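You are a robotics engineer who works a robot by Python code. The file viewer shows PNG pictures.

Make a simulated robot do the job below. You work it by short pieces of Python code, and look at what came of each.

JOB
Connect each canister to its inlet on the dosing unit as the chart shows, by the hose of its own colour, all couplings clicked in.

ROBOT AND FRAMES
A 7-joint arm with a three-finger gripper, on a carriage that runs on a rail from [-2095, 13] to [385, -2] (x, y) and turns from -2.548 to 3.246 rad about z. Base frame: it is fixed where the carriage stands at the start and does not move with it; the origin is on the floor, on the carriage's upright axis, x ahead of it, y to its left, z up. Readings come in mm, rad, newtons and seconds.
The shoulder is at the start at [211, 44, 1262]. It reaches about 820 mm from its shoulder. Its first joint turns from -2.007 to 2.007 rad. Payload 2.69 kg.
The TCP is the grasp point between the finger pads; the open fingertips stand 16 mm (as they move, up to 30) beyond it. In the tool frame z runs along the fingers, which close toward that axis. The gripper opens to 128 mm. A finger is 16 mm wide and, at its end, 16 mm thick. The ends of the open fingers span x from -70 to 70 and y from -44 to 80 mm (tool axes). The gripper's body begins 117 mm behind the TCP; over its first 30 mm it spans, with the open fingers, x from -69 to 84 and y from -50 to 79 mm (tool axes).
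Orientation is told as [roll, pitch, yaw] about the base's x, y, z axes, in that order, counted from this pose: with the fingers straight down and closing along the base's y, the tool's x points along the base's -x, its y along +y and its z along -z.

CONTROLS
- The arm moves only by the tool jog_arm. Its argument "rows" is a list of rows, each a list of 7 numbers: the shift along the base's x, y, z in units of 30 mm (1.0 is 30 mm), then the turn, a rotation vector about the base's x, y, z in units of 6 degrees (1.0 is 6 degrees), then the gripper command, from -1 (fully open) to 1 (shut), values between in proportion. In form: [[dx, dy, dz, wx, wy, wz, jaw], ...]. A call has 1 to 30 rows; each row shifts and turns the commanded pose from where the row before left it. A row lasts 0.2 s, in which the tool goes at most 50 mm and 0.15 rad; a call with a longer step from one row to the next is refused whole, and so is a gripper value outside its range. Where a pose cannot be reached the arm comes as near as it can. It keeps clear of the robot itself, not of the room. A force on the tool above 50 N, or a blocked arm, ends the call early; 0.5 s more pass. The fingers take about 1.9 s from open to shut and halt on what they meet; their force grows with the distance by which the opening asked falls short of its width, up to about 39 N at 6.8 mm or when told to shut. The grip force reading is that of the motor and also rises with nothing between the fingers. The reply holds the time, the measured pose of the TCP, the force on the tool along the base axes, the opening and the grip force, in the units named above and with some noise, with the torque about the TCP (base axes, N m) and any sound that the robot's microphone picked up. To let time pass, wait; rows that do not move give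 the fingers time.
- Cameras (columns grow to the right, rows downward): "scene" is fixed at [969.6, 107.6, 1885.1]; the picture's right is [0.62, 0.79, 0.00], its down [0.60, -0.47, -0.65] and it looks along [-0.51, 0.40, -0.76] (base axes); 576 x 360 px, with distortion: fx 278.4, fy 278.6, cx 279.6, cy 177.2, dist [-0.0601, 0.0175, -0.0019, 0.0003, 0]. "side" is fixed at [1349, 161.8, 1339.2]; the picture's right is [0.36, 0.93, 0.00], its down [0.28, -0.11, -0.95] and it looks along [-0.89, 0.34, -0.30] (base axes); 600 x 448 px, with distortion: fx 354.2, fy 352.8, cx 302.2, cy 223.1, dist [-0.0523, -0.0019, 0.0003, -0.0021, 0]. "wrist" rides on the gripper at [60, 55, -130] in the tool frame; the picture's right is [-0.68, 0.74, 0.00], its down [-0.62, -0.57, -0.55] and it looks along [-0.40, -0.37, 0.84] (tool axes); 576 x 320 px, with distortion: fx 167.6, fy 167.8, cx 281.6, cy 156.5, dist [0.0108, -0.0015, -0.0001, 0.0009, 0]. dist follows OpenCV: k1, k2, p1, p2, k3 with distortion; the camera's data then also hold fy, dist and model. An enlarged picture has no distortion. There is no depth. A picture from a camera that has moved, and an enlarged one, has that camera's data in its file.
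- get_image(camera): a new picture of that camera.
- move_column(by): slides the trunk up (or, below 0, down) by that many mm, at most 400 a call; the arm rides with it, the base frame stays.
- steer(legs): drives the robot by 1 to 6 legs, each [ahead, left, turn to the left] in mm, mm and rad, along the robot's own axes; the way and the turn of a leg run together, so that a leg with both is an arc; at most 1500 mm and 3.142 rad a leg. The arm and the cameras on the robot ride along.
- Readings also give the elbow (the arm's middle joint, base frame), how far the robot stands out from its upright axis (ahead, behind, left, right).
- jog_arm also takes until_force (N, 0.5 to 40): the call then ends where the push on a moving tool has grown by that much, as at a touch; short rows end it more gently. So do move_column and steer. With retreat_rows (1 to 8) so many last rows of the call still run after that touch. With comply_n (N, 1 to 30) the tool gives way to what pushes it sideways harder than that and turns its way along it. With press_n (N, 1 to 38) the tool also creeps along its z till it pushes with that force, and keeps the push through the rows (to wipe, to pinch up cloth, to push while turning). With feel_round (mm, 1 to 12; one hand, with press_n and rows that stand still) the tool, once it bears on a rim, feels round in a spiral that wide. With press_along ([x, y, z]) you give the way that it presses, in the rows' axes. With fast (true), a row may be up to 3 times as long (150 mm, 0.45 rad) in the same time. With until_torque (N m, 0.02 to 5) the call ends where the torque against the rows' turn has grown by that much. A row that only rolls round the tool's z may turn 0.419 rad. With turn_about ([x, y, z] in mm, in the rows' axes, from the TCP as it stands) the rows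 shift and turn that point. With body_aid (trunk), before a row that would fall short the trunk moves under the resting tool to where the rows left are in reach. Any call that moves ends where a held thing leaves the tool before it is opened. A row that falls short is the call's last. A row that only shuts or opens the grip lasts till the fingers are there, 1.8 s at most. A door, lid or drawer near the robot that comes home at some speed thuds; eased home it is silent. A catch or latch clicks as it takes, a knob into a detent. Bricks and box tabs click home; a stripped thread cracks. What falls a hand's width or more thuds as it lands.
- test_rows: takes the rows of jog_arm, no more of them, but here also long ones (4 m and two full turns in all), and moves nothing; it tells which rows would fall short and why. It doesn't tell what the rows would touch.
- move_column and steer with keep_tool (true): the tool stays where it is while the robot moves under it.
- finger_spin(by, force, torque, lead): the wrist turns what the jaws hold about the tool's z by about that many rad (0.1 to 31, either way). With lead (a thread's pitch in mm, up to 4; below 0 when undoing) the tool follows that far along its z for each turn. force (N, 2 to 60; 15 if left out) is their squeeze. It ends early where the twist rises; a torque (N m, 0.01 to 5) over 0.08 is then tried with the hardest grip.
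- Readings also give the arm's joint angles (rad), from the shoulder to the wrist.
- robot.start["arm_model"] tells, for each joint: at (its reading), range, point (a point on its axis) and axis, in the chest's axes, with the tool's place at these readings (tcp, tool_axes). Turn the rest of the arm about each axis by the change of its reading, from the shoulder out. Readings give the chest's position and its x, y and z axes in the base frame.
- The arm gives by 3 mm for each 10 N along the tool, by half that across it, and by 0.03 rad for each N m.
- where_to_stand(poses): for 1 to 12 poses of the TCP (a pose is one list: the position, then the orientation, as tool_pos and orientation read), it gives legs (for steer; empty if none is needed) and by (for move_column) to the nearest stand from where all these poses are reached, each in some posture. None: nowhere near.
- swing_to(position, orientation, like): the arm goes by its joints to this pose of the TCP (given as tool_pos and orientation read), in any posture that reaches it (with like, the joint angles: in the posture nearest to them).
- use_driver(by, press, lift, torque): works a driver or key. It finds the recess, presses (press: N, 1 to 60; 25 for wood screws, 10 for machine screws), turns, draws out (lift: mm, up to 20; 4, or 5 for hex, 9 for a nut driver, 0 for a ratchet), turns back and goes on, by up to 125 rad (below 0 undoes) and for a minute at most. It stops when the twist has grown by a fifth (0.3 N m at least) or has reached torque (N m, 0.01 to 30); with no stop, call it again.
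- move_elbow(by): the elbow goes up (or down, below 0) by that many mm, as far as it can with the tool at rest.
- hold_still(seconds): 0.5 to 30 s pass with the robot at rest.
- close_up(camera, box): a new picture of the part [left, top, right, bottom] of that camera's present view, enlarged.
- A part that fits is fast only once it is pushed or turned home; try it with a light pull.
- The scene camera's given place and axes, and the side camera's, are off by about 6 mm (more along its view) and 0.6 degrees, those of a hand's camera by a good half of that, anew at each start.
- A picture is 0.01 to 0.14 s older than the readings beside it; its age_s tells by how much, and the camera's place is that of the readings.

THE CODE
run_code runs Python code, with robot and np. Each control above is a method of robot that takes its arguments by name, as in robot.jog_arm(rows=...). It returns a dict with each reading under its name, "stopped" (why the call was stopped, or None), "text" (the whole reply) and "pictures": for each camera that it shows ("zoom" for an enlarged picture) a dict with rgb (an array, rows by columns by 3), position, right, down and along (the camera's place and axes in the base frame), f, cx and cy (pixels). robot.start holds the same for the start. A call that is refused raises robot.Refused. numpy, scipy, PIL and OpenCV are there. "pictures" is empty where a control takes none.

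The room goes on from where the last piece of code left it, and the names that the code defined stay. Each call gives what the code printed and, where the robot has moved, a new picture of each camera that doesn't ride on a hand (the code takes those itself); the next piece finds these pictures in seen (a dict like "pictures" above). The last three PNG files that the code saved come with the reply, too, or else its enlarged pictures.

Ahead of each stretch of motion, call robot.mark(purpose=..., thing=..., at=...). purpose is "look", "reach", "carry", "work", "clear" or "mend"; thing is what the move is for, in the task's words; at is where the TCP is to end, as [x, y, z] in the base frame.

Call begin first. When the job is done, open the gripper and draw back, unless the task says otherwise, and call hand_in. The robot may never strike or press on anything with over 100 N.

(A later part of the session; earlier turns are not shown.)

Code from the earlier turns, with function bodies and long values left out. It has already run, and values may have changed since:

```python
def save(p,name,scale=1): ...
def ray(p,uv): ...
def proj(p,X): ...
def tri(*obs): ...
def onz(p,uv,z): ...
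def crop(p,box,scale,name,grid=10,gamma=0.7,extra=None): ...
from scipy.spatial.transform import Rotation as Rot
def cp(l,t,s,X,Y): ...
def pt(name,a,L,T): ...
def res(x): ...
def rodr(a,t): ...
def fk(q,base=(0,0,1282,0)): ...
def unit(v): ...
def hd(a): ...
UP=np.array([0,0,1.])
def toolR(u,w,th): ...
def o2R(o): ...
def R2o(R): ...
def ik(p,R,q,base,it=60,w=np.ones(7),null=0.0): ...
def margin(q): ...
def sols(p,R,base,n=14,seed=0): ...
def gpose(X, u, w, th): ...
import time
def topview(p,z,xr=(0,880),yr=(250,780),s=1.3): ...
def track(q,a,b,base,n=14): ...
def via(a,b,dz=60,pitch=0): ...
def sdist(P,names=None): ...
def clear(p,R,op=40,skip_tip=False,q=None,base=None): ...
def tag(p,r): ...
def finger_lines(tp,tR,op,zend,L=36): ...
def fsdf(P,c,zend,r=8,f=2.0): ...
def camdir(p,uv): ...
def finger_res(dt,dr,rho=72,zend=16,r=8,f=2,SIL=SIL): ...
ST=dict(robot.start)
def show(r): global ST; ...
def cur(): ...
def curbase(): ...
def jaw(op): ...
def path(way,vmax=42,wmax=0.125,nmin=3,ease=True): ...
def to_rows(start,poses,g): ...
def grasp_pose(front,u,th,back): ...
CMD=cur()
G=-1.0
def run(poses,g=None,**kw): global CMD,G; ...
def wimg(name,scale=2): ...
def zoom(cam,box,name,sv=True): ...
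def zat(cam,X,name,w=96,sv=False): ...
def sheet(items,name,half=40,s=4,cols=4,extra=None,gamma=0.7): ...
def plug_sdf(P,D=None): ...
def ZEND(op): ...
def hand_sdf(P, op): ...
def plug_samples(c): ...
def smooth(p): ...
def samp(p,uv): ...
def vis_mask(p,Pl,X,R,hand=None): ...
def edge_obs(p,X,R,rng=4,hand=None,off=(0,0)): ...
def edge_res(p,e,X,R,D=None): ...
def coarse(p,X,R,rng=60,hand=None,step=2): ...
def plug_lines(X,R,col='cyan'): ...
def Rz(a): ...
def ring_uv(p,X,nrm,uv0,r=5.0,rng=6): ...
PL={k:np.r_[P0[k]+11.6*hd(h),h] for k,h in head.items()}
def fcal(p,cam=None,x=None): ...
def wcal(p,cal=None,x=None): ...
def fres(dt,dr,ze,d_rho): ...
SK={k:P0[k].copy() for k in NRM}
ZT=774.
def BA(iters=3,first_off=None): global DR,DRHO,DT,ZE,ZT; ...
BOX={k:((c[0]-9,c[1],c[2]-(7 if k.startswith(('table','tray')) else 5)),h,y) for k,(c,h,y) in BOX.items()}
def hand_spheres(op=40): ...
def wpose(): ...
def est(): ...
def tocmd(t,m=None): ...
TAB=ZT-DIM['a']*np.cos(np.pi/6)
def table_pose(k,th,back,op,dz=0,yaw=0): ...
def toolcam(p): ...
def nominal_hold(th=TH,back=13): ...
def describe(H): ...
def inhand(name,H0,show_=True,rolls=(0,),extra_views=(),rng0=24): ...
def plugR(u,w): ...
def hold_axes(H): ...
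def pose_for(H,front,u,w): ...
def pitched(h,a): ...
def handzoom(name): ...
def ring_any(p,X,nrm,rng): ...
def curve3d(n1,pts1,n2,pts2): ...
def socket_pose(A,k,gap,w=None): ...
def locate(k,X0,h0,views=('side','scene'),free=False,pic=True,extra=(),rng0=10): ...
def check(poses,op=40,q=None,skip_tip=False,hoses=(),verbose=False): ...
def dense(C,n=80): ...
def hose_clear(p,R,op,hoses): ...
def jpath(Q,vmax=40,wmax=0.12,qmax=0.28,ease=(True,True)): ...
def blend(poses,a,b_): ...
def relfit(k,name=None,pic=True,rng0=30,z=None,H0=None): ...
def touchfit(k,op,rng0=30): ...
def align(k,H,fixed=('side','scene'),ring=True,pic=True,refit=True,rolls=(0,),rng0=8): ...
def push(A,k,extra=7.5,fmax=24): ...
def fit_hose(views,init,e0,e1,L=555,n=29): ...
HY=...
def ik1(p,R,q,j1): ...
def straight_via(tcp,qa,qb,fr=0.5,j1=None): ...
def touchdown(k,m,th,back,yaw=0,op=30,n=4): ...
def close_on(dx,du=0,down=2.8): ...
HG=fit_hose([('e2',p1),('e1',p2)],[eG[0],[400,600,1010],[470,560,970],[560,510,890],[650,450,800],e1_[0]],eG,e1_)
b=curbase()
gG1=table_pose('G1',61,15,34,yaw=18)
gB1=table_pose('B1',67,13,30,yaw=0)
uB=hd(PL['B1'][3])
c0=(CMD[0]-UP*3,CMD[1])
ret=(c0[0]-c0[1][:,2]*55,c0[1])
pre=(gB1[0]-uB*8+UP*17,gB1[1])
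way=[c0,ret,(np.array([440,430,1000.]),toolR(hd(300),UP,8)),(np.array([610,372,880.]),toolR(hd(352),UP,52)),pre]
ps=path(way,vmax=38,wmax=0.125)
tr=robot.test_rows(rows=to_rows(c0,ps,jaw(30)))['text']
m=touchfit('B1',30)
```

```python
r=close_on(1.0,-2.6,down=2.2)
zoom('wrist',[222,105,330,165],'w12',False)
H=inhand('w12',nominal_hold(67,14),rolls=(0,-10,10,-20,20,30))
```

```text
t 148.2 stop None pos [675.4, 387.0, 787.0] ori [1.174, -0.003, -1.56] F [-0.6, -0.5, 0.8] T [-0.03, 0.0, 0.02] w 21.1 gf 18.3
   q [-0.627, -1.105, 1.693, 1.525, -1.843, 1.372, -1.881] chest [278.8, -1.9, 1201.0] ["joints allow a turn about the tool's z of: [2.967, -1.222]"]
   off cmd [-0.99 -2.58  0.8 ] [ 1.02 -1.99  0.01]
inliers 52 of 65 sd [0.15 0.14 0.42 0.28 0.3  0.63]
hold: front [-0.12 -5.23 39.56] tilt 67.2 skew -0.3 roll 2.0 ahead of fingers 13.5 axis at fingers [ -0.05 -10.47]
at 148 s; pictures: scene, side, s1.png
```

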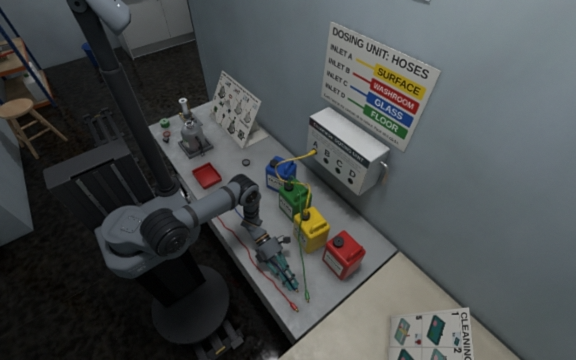

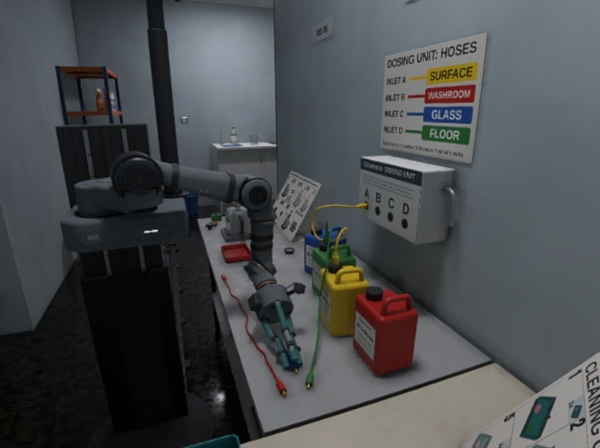

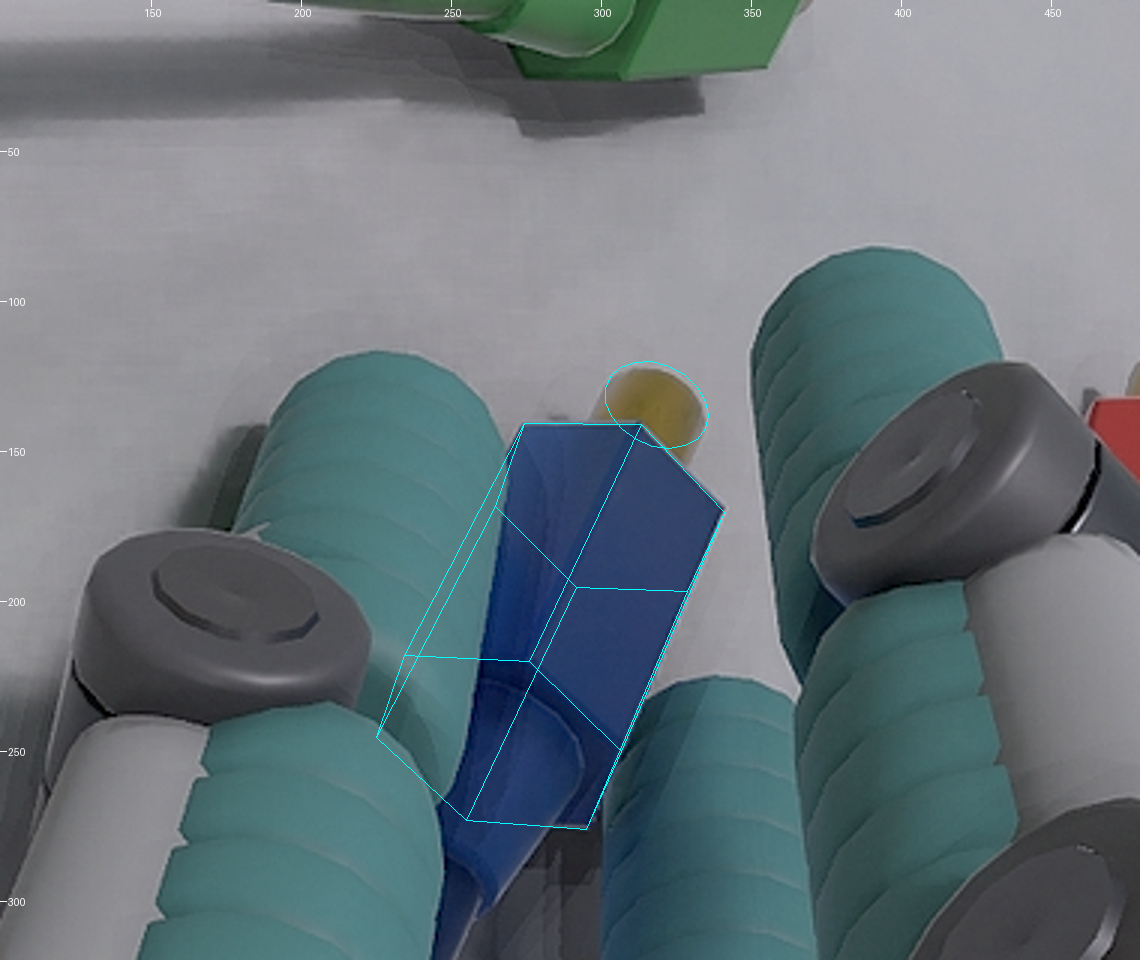

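```python
locate('B2',PL['B2'][:3],PL['B2'][3],pic=False)
for psi in (285,300,315):
    way=[CMD,pose_for(H,[690,388,835],*pitched(3,14)),pose_for(H,[560,410,965],*pitched(4,50)),pose_for(H,[350,450,1010],*pitched(-15,80)),pose_for(H,[235,560,1000],*pitched((psi-360)*0.85,89)),pose_for(H,SK['capB']+[0,0,29],-UP,hd(psi))]
    ps=path(way,vmax=30,wmax=0.11);q=check(ps+[pose_for(H,SK['capB'],-UP,hd(psi))],20,hoses=[HY,HG]);print(psi,robot.test_rows(rows=to_rows(CMD,ps,G)[:30])['text'])
```

```text
B2 [ 85.   405.53 765.82] heading 153.4 pitch -0.0 roll 0.0 inl 0.59 [37, 29]
n 30 clear (12, 'table', 'tip') ikerr 92.7 margin 0.00 [-0.63 -1.39  0.99  1.18 -0.31  0.68 -1.46] hose [17, 21, 40, 52, 67, 71, 78, 80, 78, 80, 80, 83, 84, 85, 89, 91, 94, 92, 87, 78, 70, 64, 57, 52, 46, 32, 25, 30, 31, 24]
285 would fall short: row 11, 12, 13, 14, 15, 16 (row 11: joint 7 at its end (1 is at the shoulder); short by 22.0 mm and 0.087 rad; another posture of the arm reaches the last pose; with body_aid the robot looks for a place from which the rows are in reach)
n 28 clear (12, 'table', 'tip') ikerr 96.2 margin 0.00 [-0.62 -1.33  0.99  1.18 -0.08  0.68 -1.96] hose [17, 21, 40, 52, 67, 71, 78, 80, 77, 80, 80, 84, 83, 84, 88, 89, 94, 94, 83, 71, 62, 54, 43, 26, 32, 26, 23, 23]
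300 would fall short: row 11, 12, 13, 14, 15, 16 (row 11: joint 7 at its end (1 is at the shoulder); short by 21.0 mm and 0.087 rad; another posture of the arm reaches the last pose; with body_aid the robot looks for a place from which the rows are in reach)
n 27 clear (12, 'table', 'tip') ikerr 89.8 margin 0.00 [-0.64 -1.24  1.02  1.11  0.08  0.78 -2.44] hose [17, 21, 40, 53, 66, 70, 77, 79, 79, 79, 81, 84, 84, 85, 88, 90, 92, 91, 76, 65, 55, 33, 35, 18, 16, 16, 5]
315 would fall short: row 11, 12, 13, 14, 15, 16 (row 11: joint 7 at its end (1 is at the shoulder); short by 24.0 mm and 0.087 rad; another posture of the arm reaches the last pose; with body_aid the robot looks for a place from which the rows are in reach)
at 153 s; pictures: scene, side, 250_zoom.png, 251_zoom.png
```

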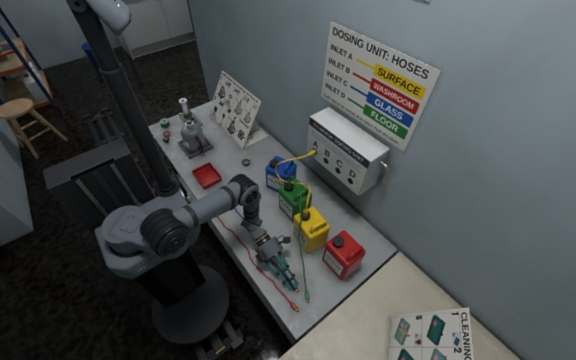

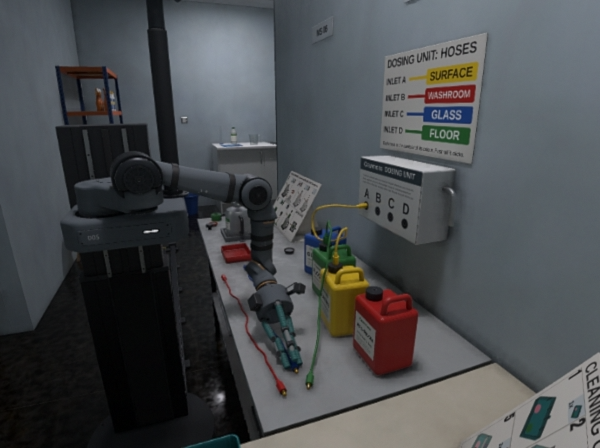

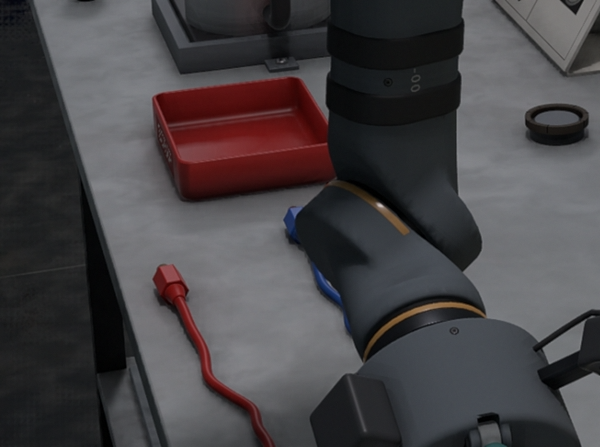

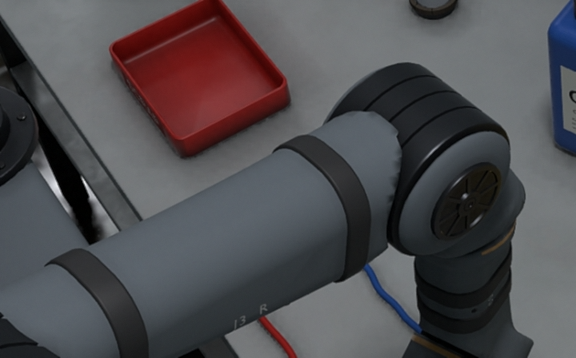

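```python
PL['B2']=np.array([99.6,397.35,ZT,179.])
def twisted(h,a,tau): u,w=pitched(h,a);return u,rodr(u,np.radians(tau))@w
psi=300
capT=pose_for(H,SK['capB'],-UP,hd(psi))
way=[CMD,pose_for(H,[692,390,830],*twisted(3,10,3)),pose_for(H,[570,415,945],*twisted(8,38,28)),pose_for(H,[370,450,1005],*twisted(8,70,55)),pose_for(H,[240,555,1000],*twisted(4,87,62)),pose_for(H,SK['capB']+[0,0,29],-UP,hd(psi))]
ps=path(way,vmax=30,wmax=0.11);q=check(ps,20,hoses=[HY,HG]);tr=robot.test_rows(rows=to_rows(CMD,ps,G)[:30])['text'];print(tr)
if tr.startswith('every') and len(ps)<=30:
    robot.mark(purpose='carry',thing='blue hose coupling to the blue canister',at=list(capT[0]))
    r=run(ps)
    zoom('scene',[190,120,350,280],'s2');zoom('side',[190,170,400,340],'s3')
    A_=align('capB',H,rolls=(0,8))
```

```text
n 26 clear (12, 'table', 'tip') ikerr 0.0 margin 0.25 [-0.93 -0.97  0.78  1.5   0.01  0.56 -2.02] hose [17, 21, 40, 55, 63, 71, 73, 72, 67, 71, 72, 78, 84, 96, 119, 113, 96, 82, 69, 56, 48, 43, 25, 31, 27, 23]
every row is in reach
t 160.4 stop None pos [239.7, 621.8, 997.4] ori [-0.397, 0.012, -2.613] F [0.1, 0.3, 0.1] T [-0.06, -0.03, -0.01] w 20.1 gf 36.1
   q [-0.927, -0.983, 0.775, 1.506, 0.0, 0.545, -2.012] chest [278.7, -1.6, 1201.1] ["joints allow a turn about the tool's z of: [5.585, -1.047]"]
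   off cmd [ 0.5  -0.68 -0.71] [ 3.42 -6.38  4.99]
inliers 42 of 57 sd [0.15 0.15 0.42 0.29 0.32 0.77]
hold: front [ 0.02 -4.5  38.93] tilt 66.5 skew 0.1 roll -0.1 ahead of fingers 12.9 axis at fingers [-0.   -9.64]
wrist ring off [ 2. -8.] 5.1 1.39
hold: front [ 0.05 -4.44 38.81] tilt 66.5 skew 0.2 roll -0.6 ahead of fingers 12.8 axis at fingers [ 0.01 -9.53]
tool [240.11 618.26 997.74] vs read [-0.97 -5.17  0.84] socket shift [-0.05 -0.33 -0.09] | tip-socket [ 2.01 -4.56 17.14] front-socket [ 1.78 -4.54 29.14] axis [   1.9   -0.2 -100. ] n 53 [61, 26] | top finger behind front -2.5
at 162 s; pictures: scene, side, s2.png, s3.png, al.png
```

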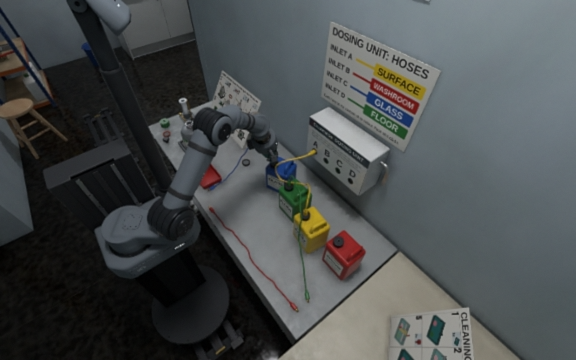

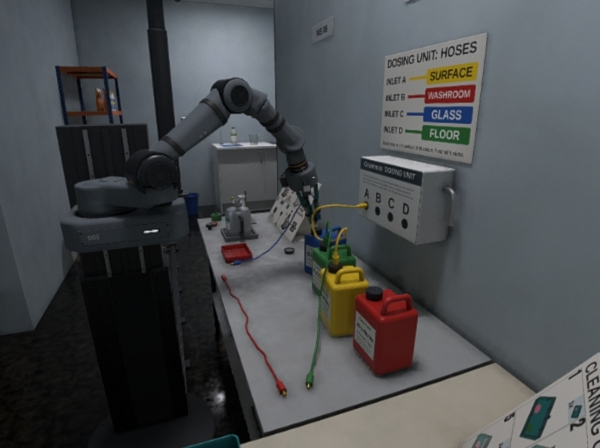

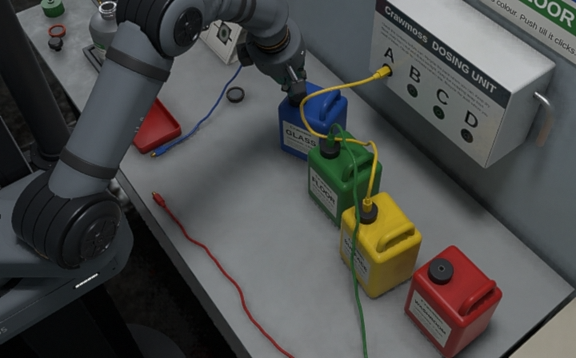

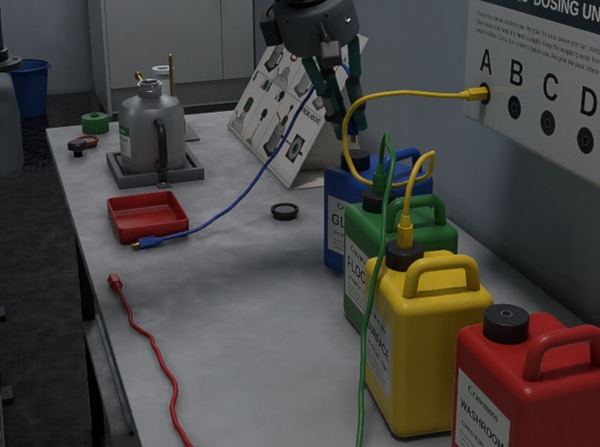

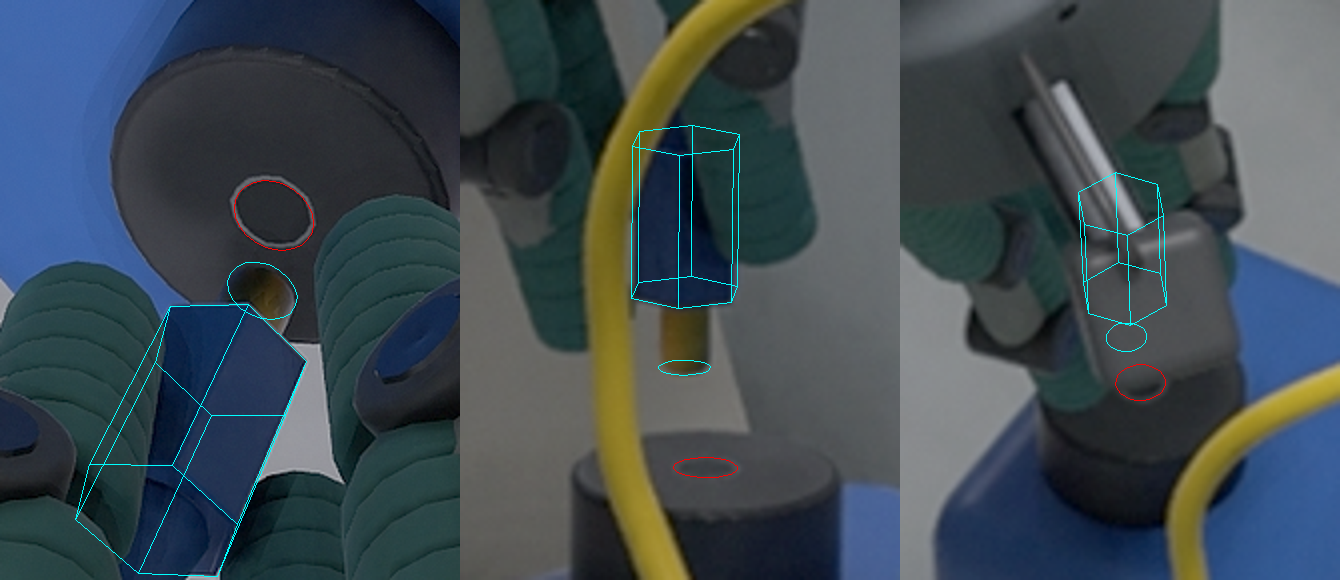

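```python
SK['capB']=A_['S'].copy()
zoom('scene',[190,130,286,200],'e1',False);zoom('side',[215,195,325,280],'e2',False)
crop('e1',(40,0,576,358),2,'s1',grid=20);crop('e2',(0,0,600,447),2,'s2',grid=20)
```

```text
at 164 s; pictures: s1.png, s2.png
```

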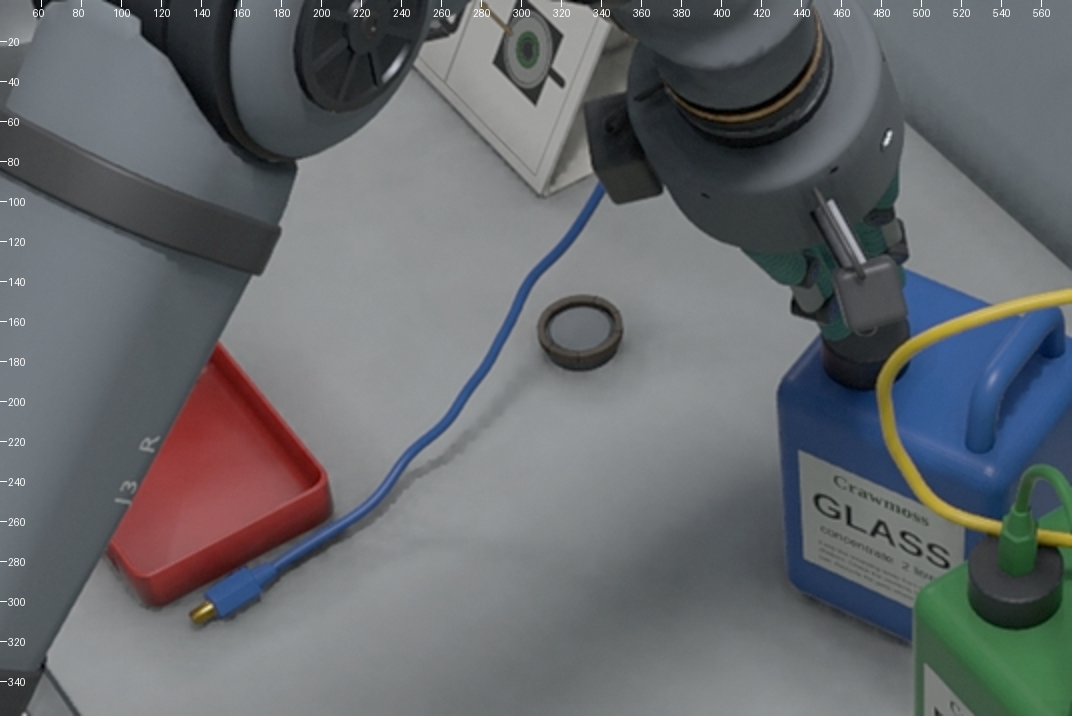

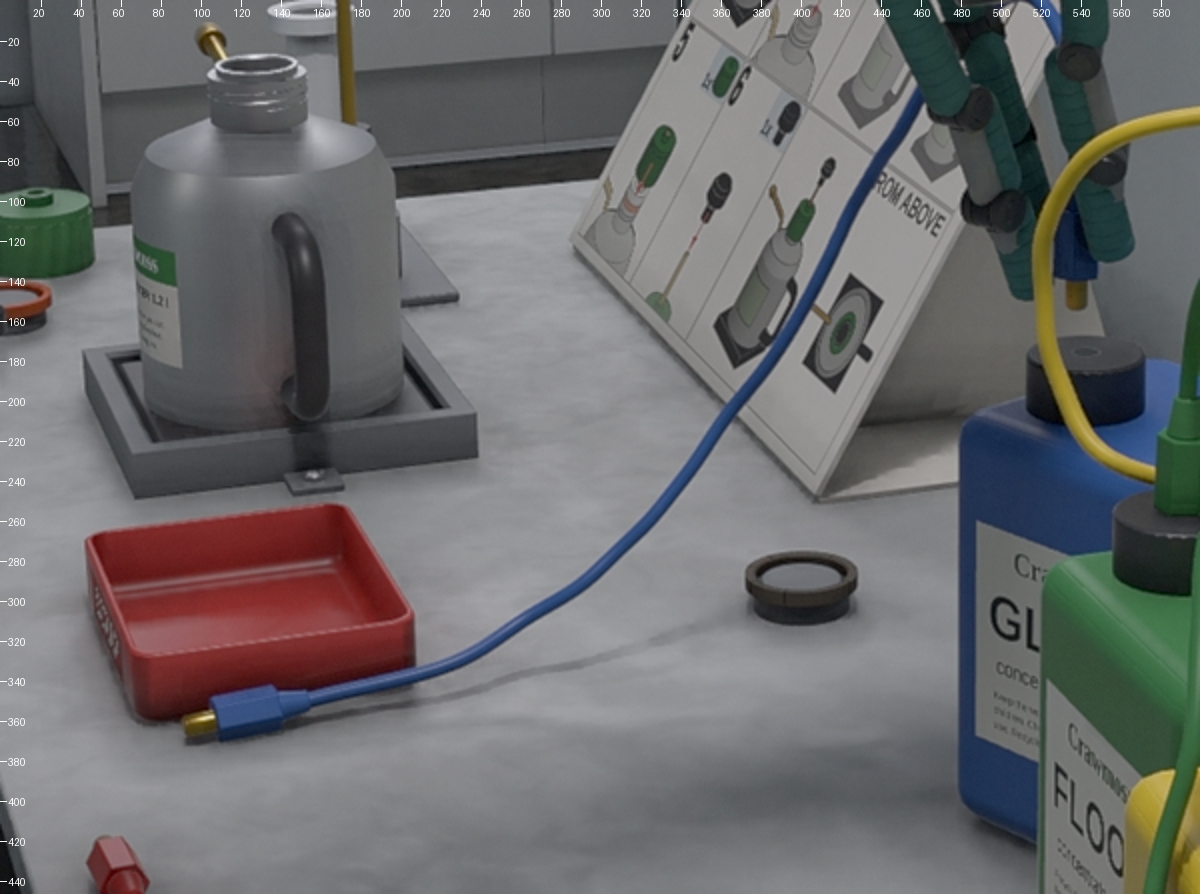

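```python
fr=tri(('e2',cp(0,0,2,216,718)),('e1',cp(40,0,2,214,606)))[0];re=tri(('e2',cp(0,0,2,308,699)),('e1',cp(40,0,2,276,568)))[0]
h=np.degrees(np.arctan2(*(fr-re)[1::-1]));print(fr,re,h)
locate('B2',[fr[0],fr[1],ZT],h,free=True,rng0=6)
print('tray top corners',tri(('e2',cp(0,0,2,135,657)),('e1',cp(40,0,2,143,577))),tri(('e2',cp(0,0,2,412,615)),('e1',cp(40,0,2,326,478))),onz('e2',cp(0,0,2,87,538),783),onz('e2',cp(0,0,2,342,505),783))
print('tray base',onz('e2',cp(0,0,2,150,719),TAB),onz('e1',cp(40,0,2,156,606),TAB),onz('e1',cp(40,0,2,332,515),TAB),'ring',tri(('e2',cp(0,0,2,801,574)),('e1',cp(40,0,2,580,324))),'leaflet',tri(('e2',cp(0,0,2,818,500)),('e1',cp(40,0,2,543,196))))
p1=[cp(0,0,2,*v) for v in [(1045,20),(915,105),(870,180),(820,275),(765,365),(710,440),(650,520),(580,588),(520,622),(450,666),(380,683)]]
p2=[cp(40,0,2,*v) for v in [(600,192),(570,238),(530,280),(505,330),(475,380),(440,428),(405,460),(370,505),(320,538)]]
tp,tR=A_['m'];eB=(A_['X']+[0,0,35],UP);u=hd(PL['B2'][3]);e1_=(PL['B2'][:3]-35*u,-u)
HB=fit_hose([('e2',p1),('e1',p2)],[eB[0],[200,640,1050],[130,630,1020],[80,590,900],[60,500,800],e1_[0]],eB,e1_);print(HB.round())
```

```text
[ 53.12 359.99 766.9 ] [ 51.93 395.76 768.78] -88.09459721594573
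B2 [ 56.81 358.56 767.69] heading -87.3 pitch -3.2 roll -0.7 inl 0.76 [101, 97]
tray top corners (array([ 32.35, 335.19, 787.55]), [1.3, 1.3]) (array([ 31.51, 440.78, 788.63]), [0.2, 0.2]) [-111.55  336.9   783.  ] [-112.48  443.9   783.  ]
tray base [ 25.55 338.84 758.24] [ 28.1  339.11 758.24] [ 29.56 439.68 758.24] ring (array([  3.9 , 610.27, 771.72]), [0.4, 0.4]) leaflet (array([-105.28,  654.9 ,  759.8 ]), [0.1, 0.1])
cost 22.6
[[ 231.  635.  999.]
 [ 225.  636. 1017.]
 [ 213.  636. 1033.]
 [ 197.  638. 1044.]
 [ 178.  638. 1049.]
 [ 159.  639. 1048.]
 [ 140.  639. 1042.]
 [ 123.  637. 1031.]
 [ 109.  635. 1018.]
 [  97.  631. 1002.]
 [  88.  626.  986.]
 [  79.  620.  969.]
 [  72.  613.  952.]
 [  66.  606.  934.]
 [  61.  599.  916.]
 [  55.  592.  899.]
 [  49.  583.  882.]
 [  43.  573.  866.]
 [  39.  562.  850.]
 [  37.  551.  834.]
 [  38.  538.  819.]
 [  39.  523.  806.]
 [  40.  507.  795.]
 [  41.  489.  786.]
 [  44.  471.  779.]
 [  47.  452.  773.]
 [  50.  433.  771.]
 [  52.  413.  769.]
 [  55.  394.  768.]]
at 166 s; pictures: lo.png
```

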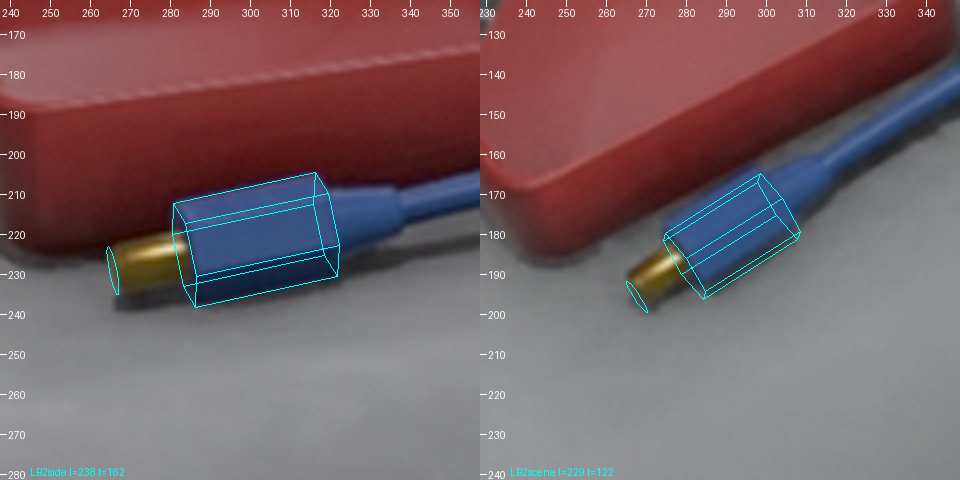

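```python
NS=20;LH=555.;hs=LH/NS
HEXV=np.array([[x,8.8*np.cos(k*np.pi/3),8.8*np.sin(k*np.pi/3)] for x in (11,35) for k in range(6)]+[[47,0,0]],float);HEXR=np.r_[np.zeros(12),4.]
def rear_frame(X,R): return X-35*R[:,0],R@np.diag([-1.,-1,1])
class Rod:
    def __init__(s,base,Lg=200.,mp=300.,gj=0.7,mu=0.6):
        s.p0,s.R0=base;s.phi=np.zeros((NS+1,3));s.EI=Lg**3;s.mp=mp;s.gj=gj;s.mu=mu;s.hand=None;s.clamp=None;s.prev=None;s.boxes=['cY','cG','cB','cR','tray']
    def copy(s):
        import copy;return copy.deepcopy(s)
    def fk(s,phi=None):
        Q=Rot.from_rotvec(s.phi if phi is None else phi).as_matrix();Rs=np.empty((NS+2,3,3));Rs[0]=s.R0
        for i in range(NS+1): Rs[i+1]=Rs[i]@Q[i]
        P=np.vstack([s.p0,s.p0+np.cumsum(Rs[1:NS+1,:,0]*hs,0)])
        pts=np.vstack([P[1:],(P[1:]+P[:-1])/2,P[-1]+HEXV@Rs[-1].T,P[-1]+22*Rs[-1][:,0]]);return Rs,P,pts
    def setup(s):
        s.body=np.r_[np.arange(NS),np.arange(NS),np.full(14,NS)];s.rad=np.r_[np.full(2*NS,3.),HEXR,-99];s.wt=np.r_[np.zeros(NS),np.full(NS,hs),np.zeros(13),s.mp]
        s.K=np.tile(np.array([s.gj,1,1])*s.EI/hs,(NS+1,1));s.K[[0,-1]]*=2;s.kc=400.;s.mask=(np.arange(NS+1)[None]<=s.body[:,None])
    def contact(s,pts):
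        d=pts[:,2]-TAB-s.rad;d=np.where(pts[:,1]<275,99,d);n=np.tile(UP,(len(pts),1))
        for k in s.boxes:
            c,h,yw=BOX[k];Rk=Rz(yw);L=(pts-c)@Rk;q=np.abs(L)-h
            if q.max(1).min()>8: continue
            o=np.maximum(q,0);no=np.linalg.norm(o,axis=1);dd=no+np.minimum(q.max(1),0)-s.rad
            g=np.where(no[:,None]>1e-9,o/(no[:,None]+1e-12),np.eye(3)[q.argmax(1)])*np.sign(L)@Rk.T;m=dd<d;d=np.where(m,dd,d);n=np.where(m[:,None],g,n)
        if s.hand is not None:
            A,B,r=s.hand;D=B-A;t=np.clip(((pts[:,None]-A)*D).sum(-1)/(D*D).sum(-1),0,1);v=pts[:,None]-A-t[...,None]*D;nv=np.linalg.norm(v,axis=-1);dd=nv-r;i=dd.argmin(1);ar=np.arange(len(pts))
            g=v[ar,i]/nv[ar,i][:,None];dd=dd[ar,i]-s.rad-2;m=dd<d;d=np.where(m,dd,d);n=np.where(m[:,None],g,n)
        return d,n
    def terms(s,phi,N,n0):
        Rs,P,pts=s.fk(phi);d,n=s.contact(pts);E=.5*(s.K*phi*phi).sum()+s.wt@pts[:,2]+.5*s.kc*(np.minimum(d,0)**2).sum();u=r=None
        if N is not None:
            u=pts-s.prev;u=u-n0*(u*n0).sum(1)[:,None];r=np.sqrt((u*u).sum(1)+.08**2);E+=s.mu*(N*r).sum()
        if s.clamp is not None:
            e=P[-1]-s.clamp[0];w=Rot.from_matrix(Rs[-1]@s.clamp[1].T).as_rotvec();E+=.5*200*e@e+.5*s.EI*(w@w)
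        return E,Rs,P,pts,d,n,u,r
    def solve(s,iters=14,fric=True):
        s.setup();N=n0=None;lam=0.02
        if fric and s.prev is not None: N,n0=s.N,s.n
        T=s.terms(s.phi,N,n0)
        for it in range(iters):
            E,Rs,P,pts,d,n,u,r=T
            if N is not None and it>=3 and it%2==1:
                N=.5*N+.5*s.kc*np.maximum(-d,0);n0=n;T=s.terms(s.phi,N,n0);E,Rs,P,pts,d,n,u,r=T
            Fg=np.zeros_like(pts);Fg[:,2]=s.wt;Fg+=(s.kc*np.minimum(d,0))[:,None]*n;W=(s.kc*(d<0.05))[:,None,None]*n[:,:,None]*n[:,None]
            if N is not None: k_=s.mu*N/r;Fg+=k_[:,None]*u;W=W+k_[:,None,None]*(np.eye(3)-n0[:,:,None]*n0[:,None])
            if s.clamp is not None: Fg[NS-1]+=200*(P[-1]-s.clamp[0]);W[NS-1]+=200*np.eye(3)
            ph=s.phi;Sk=np.zeros((NS+1,3,3));Sk[:,0,1],Sk[:,0,2],Sk[:,1,2]=-ph[:,2],ph[:,1],-ph[:,0];Sk-=Sk.transpose(0,2,1)
            Aw=Rs[:-1]@(np.eye(3)+Sk/2+Sk@Sk/6)
            arm=(pts[:,None]-P[None])*s.mask[...,None]
            g=np.einsum('jab,ja->jb',Aw,np.cross(arm,Fg[:,None]).sum(0))+s.K*ph;g=g.ravel();Hh=np.diag(s.K.ravel()*(1+lam))
            a=np.where(np.abs(W).sum((1,2))>1e-6)[0]
            if len(a):
                J=np.cross(Aw.transpose(0,2,1)[None],arm[a][:,:,None]).reshape(len(a),-1,3);Hh=Hh+np.einsum('pia,pja->ij',J@W[a],J,optimize=True)
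            if s.clamp is not None:
                Jw=Aw.transpose(0,2,1).reshape(-1,3);g=g+s.EI*Jw@Rot.from_matrix(Rs[-1]@s.clamp[1].T).as_rotvec();Hh=Hh+s.EI*Jw@Jw.T
            st=-np.linalg.solve(Hh,g).reshape(-1,3);al=min(1,0.05/np.abs(st).max())
            for _ in range(7):
                T2=s.terms(s.phi+al*st,N,n0)
                if T2[0]<E: s.phi=s.phi+al*st;T=T2;break
                al*=0.4
            else: break
        E,Rs,P,pts,d,n,u,r=T;s.prev=pts;s.N=s.kc*np.maximum(-d,0);s.n=n;s.P=P;s.Re=Rs[-1]
    def move(s,base,hand=None,iters=14):
        # carry the old shape over, so that the far part starts where it was
        Rs,P,pts=s.fk();s.p0,s.R0=base;s.hand=hand;s.phi[0]=Rot.from_matrix(s.R0.T@Rs[1]).as_rotvec();s.solve(iters)
    def end(s):
        u=s.Re[:,0];return np.r_[s.P[-1]+35*u,np.degrees(np.arctan2(u[1],u[0])),np.degrees(np.arcsin(u[2]))].round()
def hand_caps(p,R,op=20):
    rho=op/2+8;A=[];B=[];r=[]
    for a in (90,210,330):
        e=hd(a);A+=[e*(rho+2)+[0,0,5],e*(rho+6)+[0,0,-57]];B+=[e*(rho+4)+[0,0,-57],e*38+[0,0,-118]];r+=[9,9]
    A+=[[0,0,-155],[64,58,-138]];B+=[[0,0,-280],[40,35,-165]];r+=[48,18]
    return np.array(A,float)@R.T+p,np.array(B,float)@R.T+p,np.array(r,float)
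def drive(rod,H,way,step=7,iters=14,trace=False):
    ps=path(way,vmax=step,wmax=0.045,ease=False);out=[]
    for p,R in ps:
        rod.move(rear_frame(p+R@H[0],R@H[1]),hand_caps(p,R),iters);out.append(rod.end())
    for _ in range(3): rod.solve(iters)
    return out if trace else rod
def start_rod(H,front,h,**kw):
    g=pose_for(H,front,hd(h),UP);rod=Rod(rear_frame(g[0]+g[1]@H[0],g[1]@H[1]),**kw);rod.solve(40,False);rod.solve(20);return rod,g
Hn=nominal_hold(66,13.5)
def sim_yellow(**kw):
    rod,g=start_rod(Hn,[46.5,470,ZT],182,**kw);w2=pose_for(Hn,[45,425,985],*pitched(182,40))
    drive(rod,Hn,[g,(g[0]+[0,-3,45],g[1]),w2]);e1=rod.end()
    drive(rod,Hn,[w2,pose_for(Hn,[300,450,1000],*pitched(178,68)),pose_for(Hn,[500,525,990],*pitched(177,87)),pose_for(Hn,SK['capY']+[0,0,27],-UP,hd(177))]);return e1,rod
def sim_blue(**kw):
    rod,g=start_rod(Hn,[711,385,ZT],-1.2,**kw)
    drive(rod,Hn,[g,pose_for(Hn,[692,390,830],*twisted(3,10,3)),pose_for(Hn,[570,415,945],*twisted(8,38,28)),pose_for(Hn,[370,450,1005],*twisted(8,70,55)),pose_for(Hn,[240,555,1000],*twisted(4,87,62)),pose_for(Hn,SK['capB']+[0,0,29],-UP,hd(300))]);return rod
BOX['tray']=((-33,388,773),(66,54,15),0)
t0=time.time();e1,rod=sim_yellow();print(time.time()-t0,e1,rod.end());print(rod.P.round()[::2])
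rod=sim_blue();print(rod.end());print(rod.P.round()[::2])
```

```text
3.5563552379608154 [577. 482. 767.   8. -25.] [597. 477. 768. 131. -38.]
[[ 540.  565.  997.]
 [ 550.  553. 1049.]
 [ 576.  520. 1084.]
 [ 610.  477. 1091.]
 [ 642.  436. 1072.]
 [ 665.  406. 1032.]
 [ 676.  389.  980.]
 [ 675.  388.  925.]
 [ 662.  402.  873.]
 [ 641.  425.  828.]
 [ 614.  456.  790.]]
[  44.  392.  773. -126.  -86.]
[[ 229.  640.  999.]
 [ 220.  628. 1051.]
 [ 196.  595. 1089.]
 [ 164.  552. 1101.]
 [ 131.  509. 1090.]
 [ 103.  471. 1061.]
 [  81.  442. 1019.]
 [  66.  421.  970.]
 [  55.  407.  918.]
 [  49.  399.  863.]
 [  46.  394.  808.]]
at 166 s; pictures: none, as the robot has not moved
```

```python
import os;print(os.cpu_count())
def sim_green(**kw):
    rod,g=start_rod(Hn,[195,486,ZT],171.5,**kw)
    drive(rod,Hn,[g,pose_for(Hn,[212,478,825],*pitched(178,12)),pose_for(Hn,[310,485,945],*pitched(200,55)),pose_for(Hn,[385,560,982],*pitched(235,85)),pose_for(Hn,SK['capG']+[0,0,29],-UP,hd(242)),pose_for(Hn,SK['capG'],-UP,hd(242))]);return rod
def cdist(P,C_): D=dense(C_,200);return np.sqrt((np.linalg.norm(P[:,None]-D[None],axis=-1).min(1)**2).mean()).round()
CY=np.array([[542,564,997],[548,555,1030],[557,518,1055],[563,475,1048],[573,430,1030],[572,407,984],[576,392,943],[600,386,880],[622,401,825],[632,417,795],[658,444,775],[681,469,767],[701,495,765.]])
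t0=time.time()
for Lg,mp in [(100,150),(100,500),(130,150),(130,500),(160,500),(160,1200)]:
    kw=dict(Lg=Lg,mp=mp,gj=0.7,mu=0.6);e1,ry=sim_yellow(**kw);rb=sim_blue(**kw);rg=sim_green(**kw)
    print(Lg,mp,'Y',e1,ry.end(),cdist(ry.P,CY),'B',rb.end(),cdist(rb.P,HB),'G',rg.end(),cdist(rg.P,HG))
print(time.time()-t0)
```

```text
2
100 150 Y [559. 486. 768.   8.   5.] [564. 462. 767.  23.   4.] 161.0 B [  75.  371.  767. -173.    4.] 138.0 G [795. 385. 767. -26.   4.] 45.0
100 500 Y [576. 486. 766.   7.   0.] [578. 459. 766.   5.   2.] 163.0 B [  95.  379.  766. -128.    1.] 95.0 G [807. 382. 766. -25.   2.] 40.0
130 150 Y [567. 486. 766.   8.   0.] [601. 478. 767.  22.   2.] 132.0 B [  54.  382.  766. -174.    0.] 136.0 G [793. 390. 766. -29.   0.] 17.0
130 500 Y [576. 485. 765.   7.  -1.] [598. 479. 766.  38.   1.] 121.0 B [ 73. 380. 765. 180.  -0.] 143.0 G [805. 386. 765. -28.  -0.] 18.0
160 500 Y [580. 485. 765.   8. -11.] [603. 482. 765. 130. -20.] 66.0 B [ 52. 398. 766. 167. -24.] 140.0 G [799. 398. 765. -31. -17.] 25.0
160 1200 Y [584. 485. 765.   7. -10.] [609. 473. 764.  36.  -5.] 103.0 B [ 67. 387. 764. 176. -12.] 143.0 G [806. 390. 764. -28. -10.] 20.0
75.46402311325073
at 166 s; pictures: none, as the robot has not moved
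```

```python
LH=535.;hs=LH/NS
t0=time.time()
for Lg,mp,mu,gj in [(135,300,0.1,0.7),(135,300,0.25,0.7),(145,600,0.1,0.7),(135,150,0.2,0.7),(135,300,0.15,2.5),(135,300,0.15,0.15),(120,300,0.08,1.5)]:
    kw=dict(Lg=Lg,mp=mp,gj=gj,mu=mu);e1,ry=sim_yellow(**kw);rb=sim_blue(**kw);rg=sim_green(**kw)
    print(Lg,mp,mu,gj,'Y',e1,ry.end(),cdist(ry.P,CY),'B',rb.end(),cdist(rb.P,HB),'G',rg.end(),cdist(rg.P,HG))
print(time.time()-t0)
```

```text
135 300 0.1 0.7 Y [539. 482. 766.   9.   0.] [958. 517. 765.  -7.  -4.] 132.0 B [   8.  299.  765. -135.   -7.] 103.0 G [768. 398. 765. -30.  -1.] 15.0
135 300 0.25 0.7 Y [543. 484. 766.   9.  -0.] [626. 495. 765.  30.  -0.] 106.0 B [  49.  392.  765. -173.   -2.] 129.0 G [768. 398. 765. -30.  -1.] 15.0
145 600 0.1 0.7 Y [543. 482. 765.   9.  -1.] [956. 529. 765.  -4. -12.] 139.0 B [ 50. 378. 765. -82.  -7.] 10.0 G [765. 404. 765. -30.  -3.] 10.0
135 150 0.2 0.7 Y [540. 484. 766.   9.  -0.] [959. 535. 765.  -2.  -6.] 134.0 B [  49.  391.  765. -175.   -8.] 131.0 G [766. 398. 766. -30.  -1.] 16.0
135 300 0.15 2.5 Y [540. 483. 766.   9.  -0.] [951. 517. 765.  -7.  -1.] 128.0 B [  49.  389.  766. -171.   -2.] 129.0 G [764. 398. 766. -31.  -1.] 16.0
135 300 0.15 0.15 Y [541. 483. 766.   9.  -0.] [789. 531. 765.  42.  -1.] 28.0 B [  49.  404.  765. -177.   -2.] 130.0 G [769. 407. 765. -28.  -1.] 17.0
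120 300 0.08 1.5 Y [528. 482. 767.   9.   3.] [953. 508. 766.  -9.   1.] 122.0 B [  -3.  279.  766. -122.   -0.] 81.0 G [756. 394. 766. -20.   1.] 49.0
79.42628645896912
at 166 s; pictures: none, as the robot has not moved
```

```python
A_=align('capB',A_['H'],fixed=('side',),pic=False)
t=socket_pose(A_,'capB',14.8)
r=run(path([CMD,t],vmax=7,nmin=3))
A_=align('capB',A_['H'],fixed=('side',))
```

```text
inliers 43 of 60 sd [0.14 0.14 0.41 0.29 0.31 0.7 ]
hold: front [ 0.07 -4.43 38.87] tilt 66.3 skew 0.3 roll -0.1 ahead of fingers 12.9 axis at fingers [ 0.01 -9.61]
wrist ring off [-1.  -1.8] 4.8 2.47
hold: front [ 0.07 -4.43 38.86] tilt 66.3 skew 0.3 roll -0.2 ahead of fingers 12.9 axis at fingers [ 0.   -9.61]
tool [239.52 618.66 997.56] vs read [-1.56 -4.82  0.66] socket shift [0.07 0.2  0.04] | tip-socket [ 1.4  -4.44 16.85] front-socket [ 1.12 -4.36 28.84] axis [   2.3   -0.6 -100. ] n 53 [60] | top finger behind front -2.6
t 171.7 stop None pos [238.6, 625.0, 983.2] ori [-0.414, -0.003, -2.621] F [0.4, 0.3, -0.6] T [-0.02, -0.03, 0.0] w 20.1 gf 36.2
   q [-0.906, -0.998, 0.819, 1.492, 0.063, 0.496, -2.039] chest [278.8, -1.9, 1201.1] ["joints allow a turn about the tool's z of: [5.76, -0.873]"]
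   off cmd [-0.24 -1.62 -0.54] [ 4.25 -7.49 -2.93]
inliers 40 of 59 sd [0.16 0.16 0.47 0.4  0.36 0.76]
hold: front [ 0.01 -4.37 39.23] tilt 66.1 skew -0.1 roll 1.7 ahead of fingers 13.3 axis at fingers [ 0.03 -9.77]
wrist ring off [-2.4 -0.4] 4.8 0.64
hold: front [ 0.   -4.38 39.22] tilt 66.0 skew -0.1 roll 1.4 ahead of fingers 13.3 axis at fingers [ 0.03 -9.79]
tool [238.7  623.3  983.43] vs read [-1.01 -3.42  0.2 ] socket shift [0.1  0.44 0.08] | tip-socket [-0.48  0.36  2.67] front-socket [-0.44  0.44 14.67] axis [  -0.3   -0.6 -100. ] n 55 [65] | top finger behind front -2.4
at 172 s; pictures: scene, side, al.png
```

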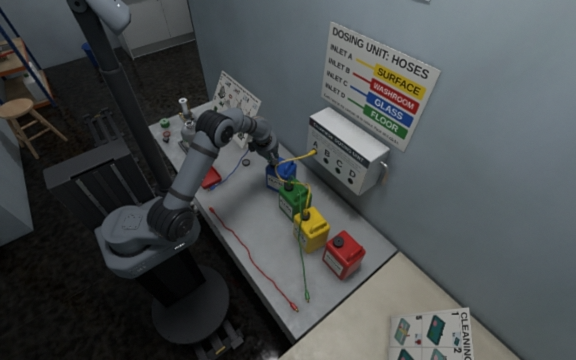

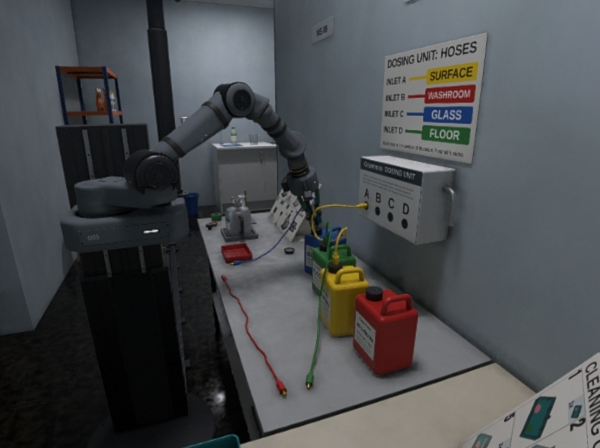

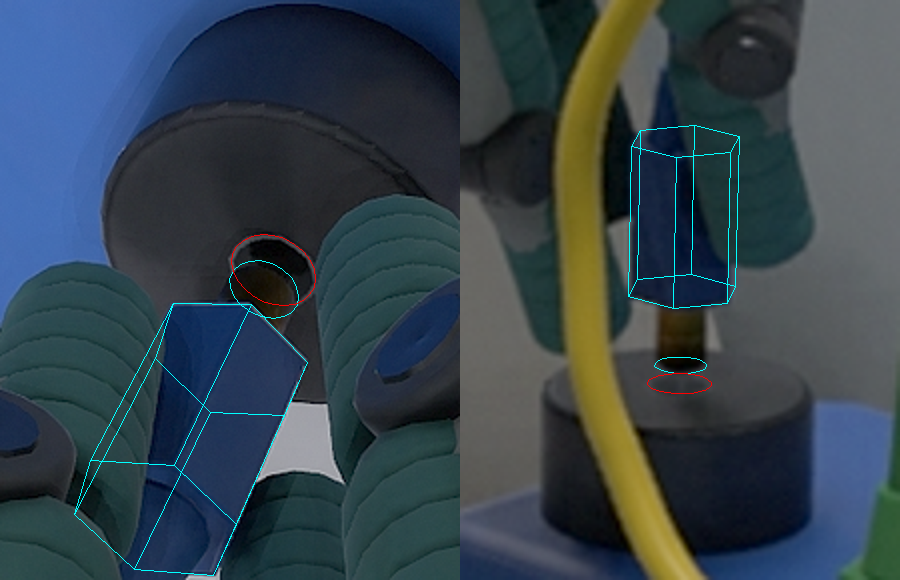

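```python
robot.mark(purpose='work',thing='push the blue coupling into the blue canister',at=list(capT[0]))
r=push(A_,'capB')
if 'snap' in r['text']:
    c=CMD;r=run([(c[0]+UP*d,c[1]) for d in (4,7.5,9.3,10.4)])
zat('side',SK['capB']+[0,0,15],'e3',w=100);sheet([('e3',SK['capB']+[0,0,15])],'s3',half=70,s=4)
zoom('scene',[190,130,286,200],'e1',False);zoom('side',[215,195,325,280],'e2',False)
crop('e1',(40,0,576,358),2,'s1',grid=20);crop('e2',(0,0,600,447),2,'s2',grid=20)
```

```text
t 173.7 stop None pos [238.2, 624.6, 979.3] ori [-0.42, -0.003, -2.623] F [0.3, 0.0, 3.5] T [0.05, 0.0, 0.0] w 20.1 gf 36.3
   q [-0.899, -1.007, 0.833, 1.496, 0.079, 0.471, -2.04] chest [278.9, -2.2, 1201.1] ["joints allow a turn about the tool's z of: [5.76, -1.047]"]
   off cmd [-0.97 -1.37  3.91] [ 3.3  -1.37 -4.98]
t 175.9 stop None pos [238.6, 624.9, 968.3] ori [-0.43, -0.001, -2.62] F [0.1, -0.3, 8.4] T [0.09, 0.08, -0.05] w 20.1 gf 35.6
   q [-0.88, -1.028, 0.857, 1.499, 0.106, 0.428, -2.047] chest [278.7, -3.0, 1200.9] ["joints allow a turn about the tool's z of: [5.76, -1.047]", 'heard: snap']
   off cmd [-0.57 -1.07  6.81] [12.97  1.89 -2.01]
t 176.8 stop None pos [238.4, 625.4, 968.7] ori [-0.414, -0.002, -2.621] F [-0.6, 1.0, -7.2] T [-0.11, -0.05, 0.01] w 20.1 gf 36.1
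   q [-0.894, -1.014, 0.85, 1.496, 0.084, 0.457, -2.039] chest [278.7, 0.2, 1200.3] ["joints allow a turn about the tool's z of: [5.76, -1.047]"]
   off cmd [-0.77 -0.57 -3.19] [-1.4  -5.23 -2.95]
at 177 s; pictures: scene, side, s3.png, s1.png, s2.png
```

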